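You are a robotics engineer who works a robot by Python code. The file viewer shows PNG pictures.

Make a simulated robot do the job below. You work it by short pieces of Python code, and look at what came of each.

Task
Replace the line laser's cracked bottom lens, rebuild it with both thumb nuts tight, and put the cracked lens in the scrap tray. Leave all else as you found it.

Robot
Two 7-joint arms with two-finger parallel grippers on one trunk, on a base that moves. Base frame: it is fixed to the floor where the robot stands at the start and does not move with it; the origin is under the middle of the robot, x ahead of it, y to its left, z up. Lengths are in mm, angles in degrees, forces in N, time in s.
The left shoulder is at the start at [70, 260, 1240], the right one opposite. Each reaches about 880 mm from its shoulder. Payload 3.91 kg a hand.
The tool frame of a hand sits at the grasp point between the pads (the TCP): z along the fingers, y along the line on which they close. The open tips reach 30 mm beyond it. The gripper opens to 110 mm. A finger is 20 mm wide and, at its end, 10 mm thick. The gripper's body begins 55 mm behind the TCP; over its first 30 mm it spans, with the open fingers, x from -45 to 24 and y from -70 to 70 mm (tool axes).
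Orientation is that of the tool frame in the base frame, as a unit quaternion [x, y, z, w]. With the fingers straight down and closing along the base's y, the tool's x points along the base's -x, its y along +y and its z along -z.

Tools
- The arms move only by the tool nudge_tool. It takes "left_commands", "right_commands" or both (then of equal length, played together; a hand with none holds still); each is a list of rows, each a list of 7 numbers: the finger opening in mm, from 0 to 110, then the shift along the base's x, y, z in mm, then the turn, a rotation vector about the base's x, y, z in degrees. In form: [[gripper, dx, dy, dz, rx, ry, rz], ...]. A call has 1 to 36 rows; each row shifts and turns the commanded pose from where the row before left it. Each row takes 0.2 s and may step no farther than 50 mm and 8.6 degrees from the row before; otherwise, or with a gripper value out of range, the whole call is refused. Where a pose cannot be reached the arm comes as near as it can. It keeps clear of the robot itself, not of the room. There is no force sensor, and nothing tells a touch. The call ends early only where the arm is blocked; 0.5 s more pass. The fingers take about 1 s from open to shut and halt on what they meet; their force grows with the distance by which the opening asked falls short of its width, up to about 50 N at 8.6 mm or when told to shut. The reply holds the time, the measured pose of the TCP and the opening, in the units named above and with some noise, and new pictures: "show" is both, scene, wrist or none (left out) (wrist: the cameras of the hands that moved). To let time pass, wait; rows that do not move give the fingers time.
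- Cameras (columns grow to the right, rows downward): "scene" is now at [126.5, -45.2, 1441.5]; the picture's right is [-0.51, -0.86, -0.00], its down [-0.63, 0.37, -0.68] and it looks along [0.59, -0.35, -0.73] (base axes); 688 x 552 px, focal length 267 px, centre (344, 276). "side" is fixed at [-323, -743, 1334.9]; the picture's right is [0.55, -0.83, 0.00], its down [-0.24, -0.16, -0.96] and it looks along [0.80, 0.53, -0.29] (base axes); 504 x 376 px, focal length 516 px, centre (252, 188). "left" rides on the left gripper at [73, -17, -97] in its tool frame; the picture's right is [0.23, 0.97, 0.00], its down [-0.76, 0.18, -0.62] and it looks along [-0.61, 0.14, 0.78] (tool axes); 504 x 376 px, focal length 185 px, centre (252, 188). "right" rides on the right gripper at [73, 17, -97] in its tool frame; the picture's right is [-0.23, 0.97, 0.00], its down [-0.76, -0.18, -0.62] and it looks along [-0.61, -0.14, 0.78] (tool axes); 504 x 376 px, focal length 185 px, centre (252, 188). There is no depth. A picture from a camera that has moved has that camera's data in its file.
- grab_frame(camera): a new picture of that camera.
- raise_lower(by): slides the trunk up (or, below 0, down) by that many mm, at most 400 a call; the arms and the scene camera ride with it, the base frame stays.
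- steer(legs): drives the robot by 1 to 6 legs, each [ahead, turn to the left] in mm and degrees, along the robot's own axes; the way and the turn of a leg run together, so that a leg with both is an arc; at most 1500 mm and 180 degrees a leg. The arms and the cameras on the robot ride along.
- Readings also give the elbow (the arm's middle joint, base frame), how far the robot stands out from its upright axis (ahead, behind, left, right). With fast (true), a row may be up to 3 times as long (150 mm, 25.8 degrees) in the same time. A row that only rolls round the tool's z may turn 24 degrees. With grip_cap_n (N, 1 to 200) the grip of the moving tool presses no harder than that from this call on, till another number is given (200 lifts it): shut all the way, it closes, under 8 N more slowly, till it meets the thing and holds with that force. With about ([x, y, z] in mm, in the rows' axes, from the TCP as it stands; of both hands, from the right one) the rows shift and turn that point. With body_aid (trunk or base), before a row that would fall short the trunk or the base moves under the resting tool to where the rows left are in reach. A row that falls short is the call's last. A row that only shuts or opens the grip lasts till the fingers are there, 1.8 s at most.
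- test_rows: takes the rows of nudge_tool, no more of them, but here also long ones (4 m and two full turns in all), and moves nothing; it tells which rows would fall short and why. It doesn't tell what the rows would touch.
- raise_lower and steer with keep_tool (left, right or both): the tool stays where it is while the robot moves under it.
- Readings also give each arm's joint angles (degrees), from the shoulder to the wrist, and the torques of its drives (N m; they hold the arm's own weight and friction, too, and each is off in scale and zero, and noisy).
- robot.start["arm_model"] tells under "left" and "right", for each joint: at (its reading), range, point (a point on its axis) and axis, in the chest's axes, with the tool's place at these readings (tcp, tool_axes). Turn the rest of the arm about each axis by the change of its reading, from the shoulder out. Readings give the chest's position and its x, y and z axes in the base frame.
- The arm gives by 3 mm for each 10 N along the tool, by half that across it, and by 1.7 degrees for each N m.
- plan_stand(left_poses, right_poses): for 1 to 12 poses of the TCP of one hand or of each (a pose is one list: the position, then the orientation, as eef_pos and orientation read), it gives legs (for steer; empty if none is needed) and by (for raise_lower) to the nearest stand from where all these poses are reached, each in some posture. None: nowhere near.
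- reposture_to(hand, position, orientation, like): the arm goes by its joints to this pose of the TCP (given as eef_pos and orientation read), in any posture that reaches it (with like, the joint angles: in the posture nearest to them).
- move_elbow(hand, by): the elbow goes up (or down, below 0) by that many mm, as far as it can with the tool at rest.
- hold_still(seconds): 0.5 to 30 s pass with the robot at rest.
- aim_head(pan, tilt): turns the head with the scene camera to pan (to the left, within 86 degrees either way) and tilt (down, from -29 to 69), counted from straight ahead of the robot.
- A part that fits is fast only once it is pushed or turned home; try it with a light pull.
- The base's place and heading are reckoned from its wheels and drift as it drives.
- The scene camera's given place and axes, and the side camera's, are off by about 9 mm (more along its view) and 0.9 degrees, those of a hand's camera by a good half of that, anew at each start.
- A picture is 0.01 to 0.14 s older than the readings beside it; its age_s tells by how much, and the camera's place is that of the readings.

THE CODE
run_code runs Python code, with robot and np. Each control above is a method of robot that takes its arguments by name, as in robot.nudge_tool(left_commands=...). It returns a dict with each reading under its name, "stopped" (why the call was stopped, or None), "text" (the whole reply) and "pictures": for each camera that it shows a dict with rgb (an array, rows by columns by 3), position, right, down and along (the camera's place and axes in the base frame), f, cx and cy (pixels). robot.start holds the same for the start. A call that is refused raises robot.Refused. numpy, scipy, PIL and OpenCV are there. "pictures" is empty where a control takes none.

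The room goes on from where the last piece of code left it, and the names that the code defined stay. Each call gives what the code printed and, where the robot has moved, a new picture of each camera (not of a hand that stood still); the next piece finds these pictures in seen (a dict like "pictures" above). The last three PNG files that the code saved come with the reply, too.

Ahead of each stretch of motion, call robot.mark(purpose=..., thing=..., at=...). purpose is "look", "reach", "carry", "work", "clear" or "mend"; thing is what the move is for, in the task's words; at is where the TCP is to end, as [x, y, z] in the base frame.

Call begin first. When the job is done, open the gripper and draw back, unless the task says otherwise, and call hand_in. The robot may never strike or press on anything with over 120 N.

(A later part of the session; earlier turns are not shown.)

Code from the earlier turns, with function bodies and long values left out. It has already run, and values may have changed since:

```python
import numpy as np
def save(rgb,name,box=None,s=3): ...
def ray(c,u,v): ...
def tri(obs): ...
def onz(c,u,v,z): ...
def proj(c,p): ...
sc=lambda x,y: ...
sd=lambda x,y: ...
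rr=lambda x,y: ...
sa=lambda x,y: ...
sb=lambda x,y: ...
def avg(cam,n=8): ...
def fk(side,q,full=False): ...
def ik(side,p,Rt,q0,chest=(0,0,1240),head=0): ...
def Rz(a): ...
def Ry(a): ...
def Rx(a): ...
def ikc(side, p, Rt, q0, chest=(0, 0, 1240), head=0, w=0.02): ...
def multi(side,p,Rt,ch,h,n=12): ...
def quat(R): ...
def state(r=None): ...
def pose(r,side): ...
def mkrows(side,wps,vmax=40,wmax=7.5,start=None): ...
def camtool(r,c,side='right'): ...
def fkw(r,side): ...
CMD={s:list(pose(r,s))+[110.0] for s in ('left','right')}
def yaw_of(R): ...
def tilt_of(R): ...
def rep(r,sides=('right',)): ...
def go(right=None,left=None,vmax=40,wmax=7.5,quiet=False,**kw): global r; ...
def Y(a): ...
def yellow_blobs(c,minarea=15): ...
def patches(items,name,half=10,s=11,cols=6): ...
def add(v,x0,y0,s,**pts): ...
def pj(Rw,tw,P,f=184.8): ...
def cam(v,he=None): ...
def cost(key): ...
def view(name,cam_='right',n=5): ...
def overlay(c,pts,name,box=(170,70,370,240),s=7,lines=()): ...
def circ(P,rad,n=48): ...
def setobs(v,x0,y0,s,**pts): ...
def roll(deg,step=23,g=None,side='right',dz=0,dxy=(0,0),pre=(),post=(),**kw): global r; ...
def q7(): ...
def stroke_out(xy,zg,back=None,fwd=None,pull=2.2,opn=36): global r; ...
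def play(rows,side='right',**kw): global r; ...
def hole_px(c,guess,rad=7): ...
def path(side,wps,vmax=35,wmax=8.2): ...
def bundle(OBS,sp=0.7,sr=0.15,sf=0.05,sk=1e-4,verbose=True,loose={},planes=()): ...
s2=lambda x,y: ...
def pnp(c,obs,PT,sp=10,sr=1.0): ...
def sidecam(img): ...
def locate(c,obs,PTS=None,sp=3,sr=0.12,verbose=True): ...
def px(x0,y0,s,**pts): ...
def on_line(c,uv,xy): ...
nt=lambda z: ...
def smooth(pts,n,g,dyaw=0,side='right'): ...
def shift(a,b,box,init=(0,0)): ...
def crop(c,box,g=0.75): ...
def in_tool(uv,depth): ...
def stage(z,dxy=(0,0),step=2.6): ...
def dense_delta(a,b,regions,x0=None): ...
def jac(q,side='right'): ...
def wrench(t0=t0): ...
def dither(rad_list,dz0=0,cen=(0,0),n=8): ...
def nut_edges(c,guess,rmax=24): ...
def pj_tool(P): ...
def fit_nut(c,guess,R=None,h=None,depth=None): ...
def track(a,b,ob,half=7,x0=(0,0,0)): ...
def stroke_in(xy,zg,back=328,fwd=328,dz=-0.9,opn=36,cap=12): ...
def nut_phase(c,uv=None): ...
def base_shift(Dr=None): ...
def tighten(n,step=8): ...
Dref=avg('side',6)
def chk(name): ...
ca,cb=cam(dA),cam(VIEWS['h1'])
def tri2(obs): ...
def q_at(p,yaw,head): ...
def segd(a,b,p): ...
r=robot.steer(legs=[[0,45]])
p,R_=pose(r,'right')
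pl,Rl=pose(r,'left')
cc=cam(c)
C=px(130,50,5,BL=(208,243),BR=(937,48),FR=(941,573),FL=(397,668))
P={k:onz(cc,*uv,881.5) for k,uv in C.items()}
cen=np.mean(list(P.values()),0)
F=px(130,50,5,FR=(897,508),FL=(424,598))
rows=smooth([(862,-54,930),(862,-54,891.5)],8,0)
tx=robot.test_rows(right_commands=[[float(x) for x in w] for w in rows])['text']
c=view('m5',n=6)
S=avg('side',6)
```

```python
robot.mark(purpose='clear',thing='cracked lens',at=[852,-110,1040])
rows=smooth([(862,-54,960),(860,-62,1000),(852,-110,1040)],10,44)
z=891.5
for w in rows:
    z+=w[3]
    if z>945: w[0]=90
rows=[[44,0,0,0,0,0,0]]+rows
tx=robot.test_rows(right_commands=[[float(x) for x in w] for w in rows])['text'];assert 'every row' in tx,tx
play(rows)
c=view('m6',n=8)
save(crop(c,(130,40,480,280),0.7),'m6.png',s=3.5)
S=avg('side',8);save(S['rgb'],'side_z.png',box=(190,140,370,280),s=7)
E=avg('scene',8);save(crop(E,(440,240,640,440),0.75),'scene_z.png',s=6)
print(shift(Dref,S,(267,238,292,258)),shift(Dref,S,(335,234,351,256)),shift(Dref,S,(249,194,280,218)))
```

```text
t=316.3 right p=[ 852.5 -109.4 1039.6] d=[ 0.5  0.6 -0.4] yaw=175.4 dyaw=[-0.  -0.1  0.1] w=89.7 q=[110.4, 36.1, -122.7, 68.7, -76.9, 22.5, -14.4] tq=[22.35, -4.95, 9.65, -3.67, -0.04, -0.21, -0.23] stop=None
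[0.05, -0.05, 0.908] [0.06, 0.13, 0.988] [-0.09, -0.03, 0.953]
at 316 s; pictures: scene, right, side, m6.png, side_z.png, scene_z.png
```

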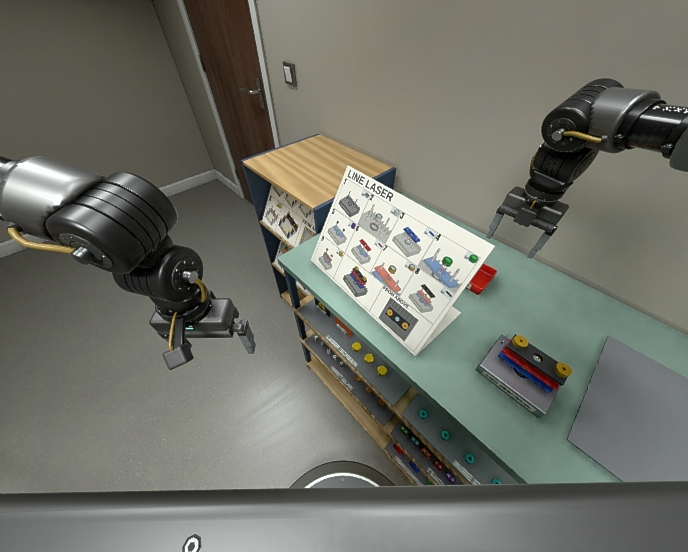

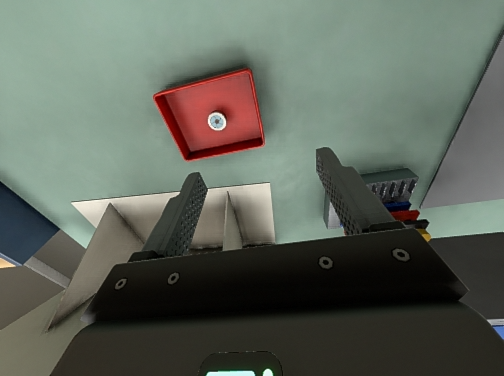

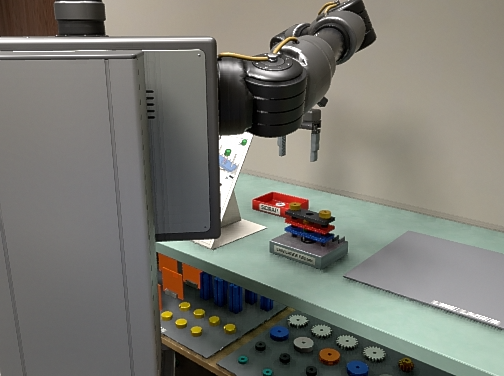

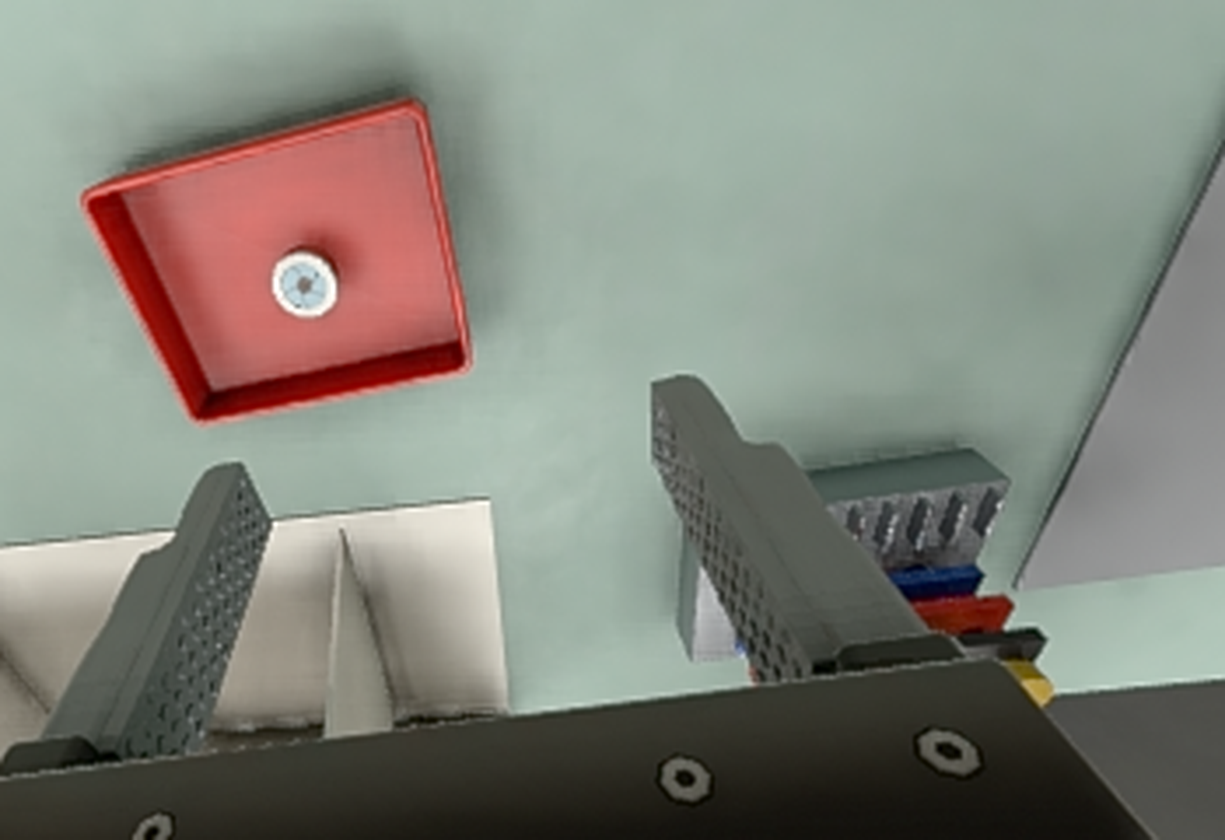

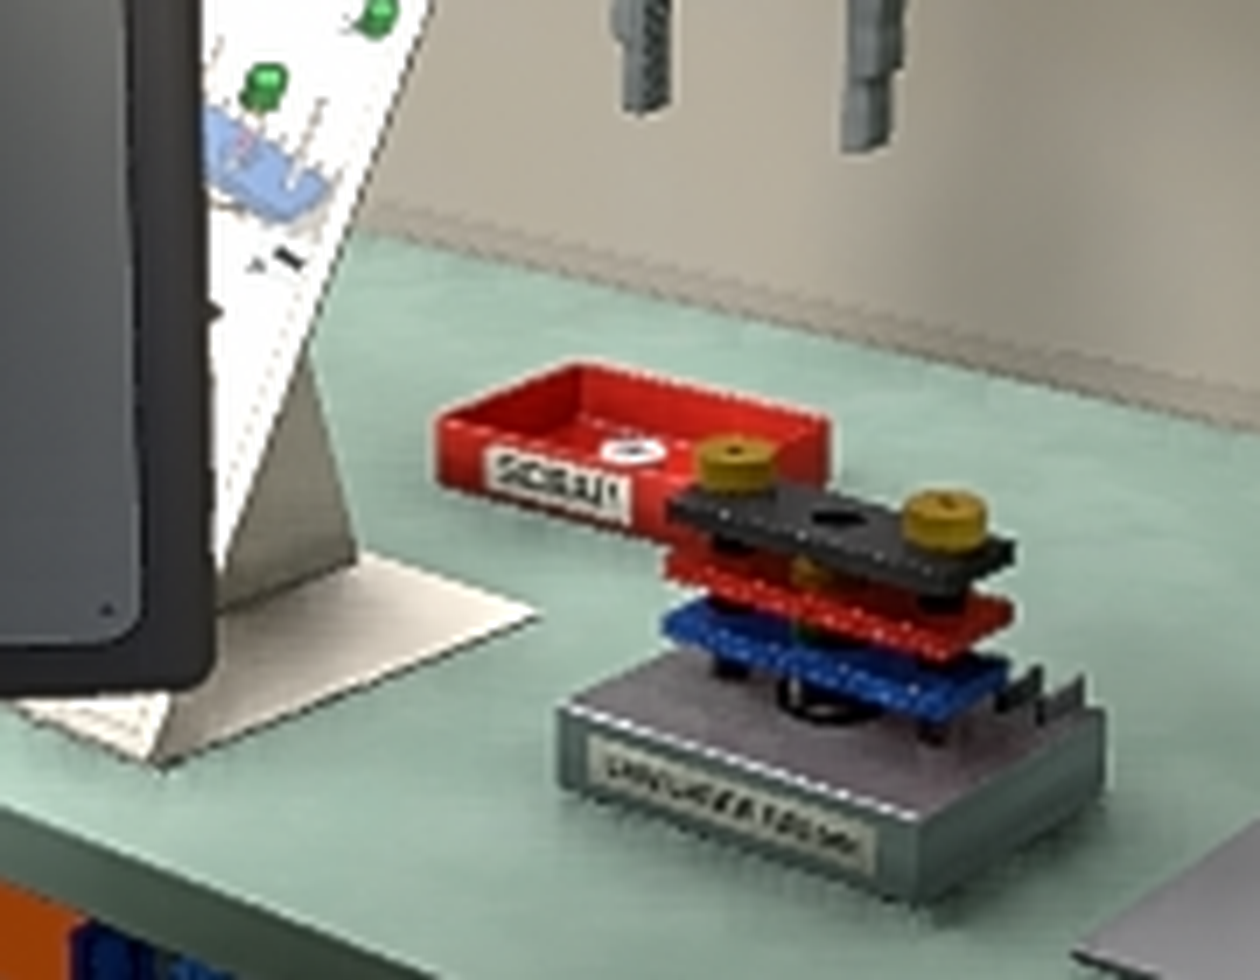

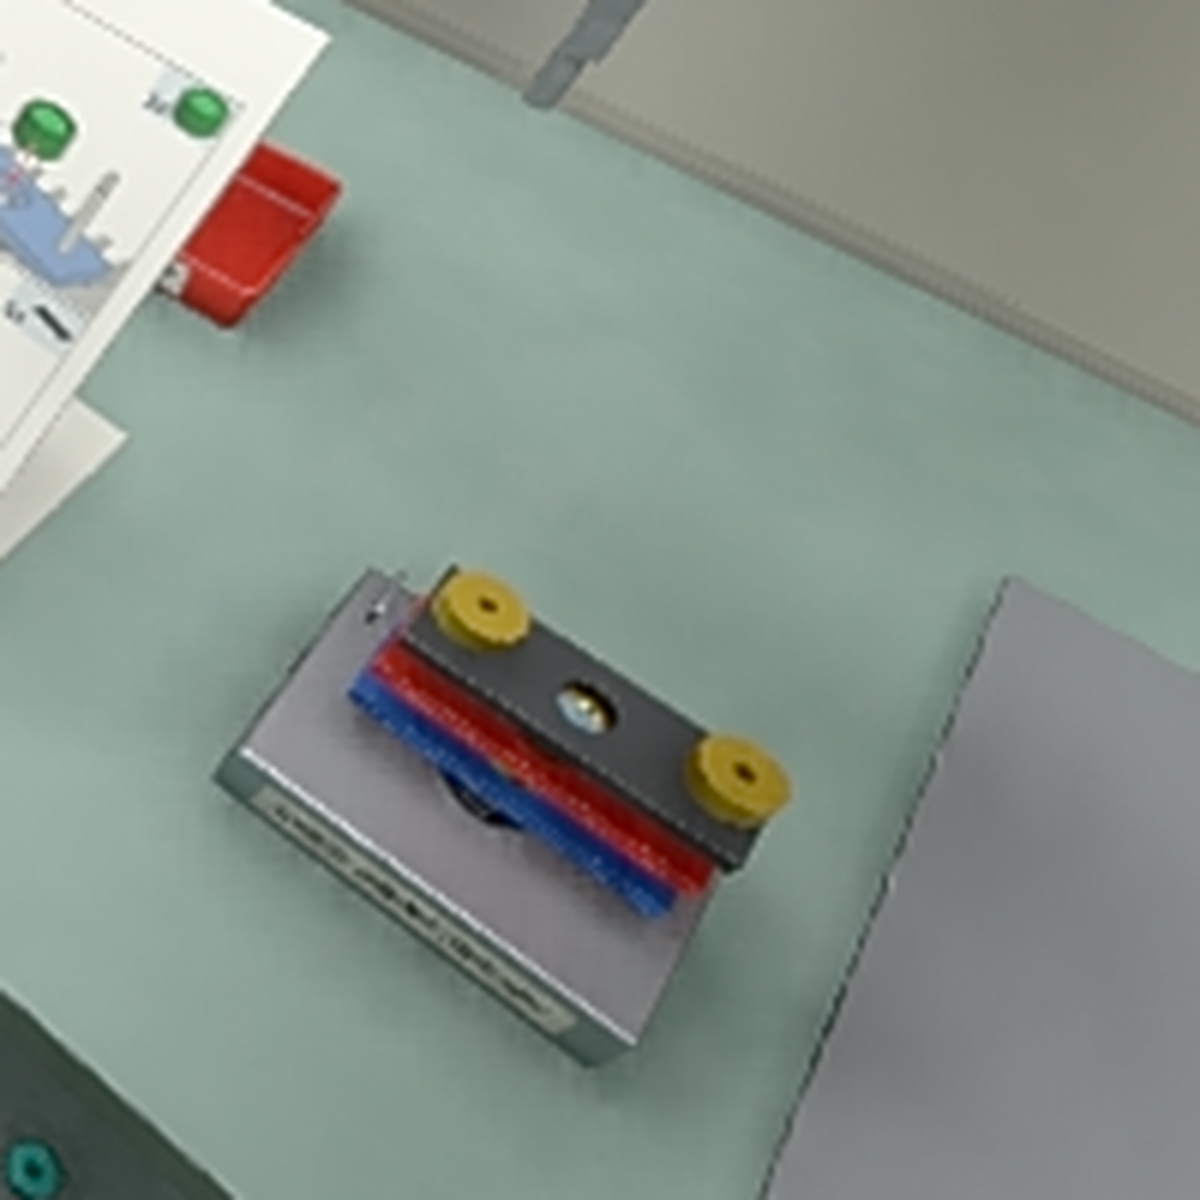

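```python
S0=dict(robot.start['pictures']['side']);S0['rgb']=S0['rgb'].astype(float)
box=(215,120,370,280)
a=crop(S0,box,0.8);b=crop(S,box,0.8);save(np.concatenate([a,b],1),'cmp.png',s=5)
for nm,bx in dict(laser=(267,238,292,258),right_nut=(316,206,336,224),stack=(296,218,334,244),tray=(249,194,276,218),card=(228,135,250,178),card_foot=(240,216,270,240),mat=(340,262,372,288)).items():
    print(nm,shift(S0,S,bx))
```

```text
laser [-0.05, 0.06, 0.793]
right_nut [0.12, 0.19, 0.98]
stack [0.04, 0.19, 0.882]
tray [-0.02, -0.02, 0.996]
card [-0.02, -0.0, 0.983]
card_foot [-0.04, -0.04, 0.976]
mat [0.23, 0.18, 0.652]
at 316 s; pictures: cmp.png
```

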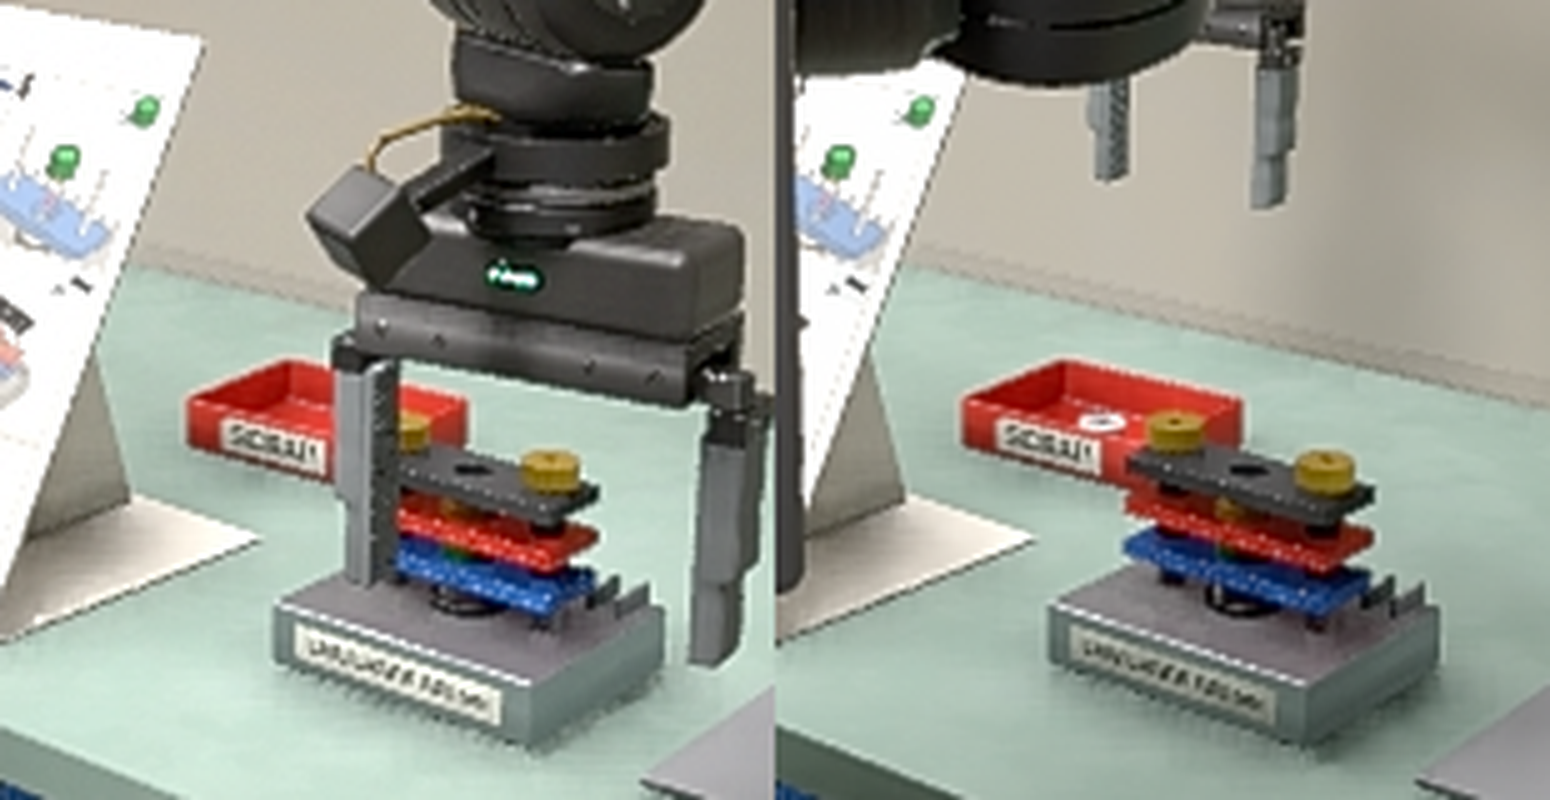

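Request:
hand_in()

```text
Handed in.
```

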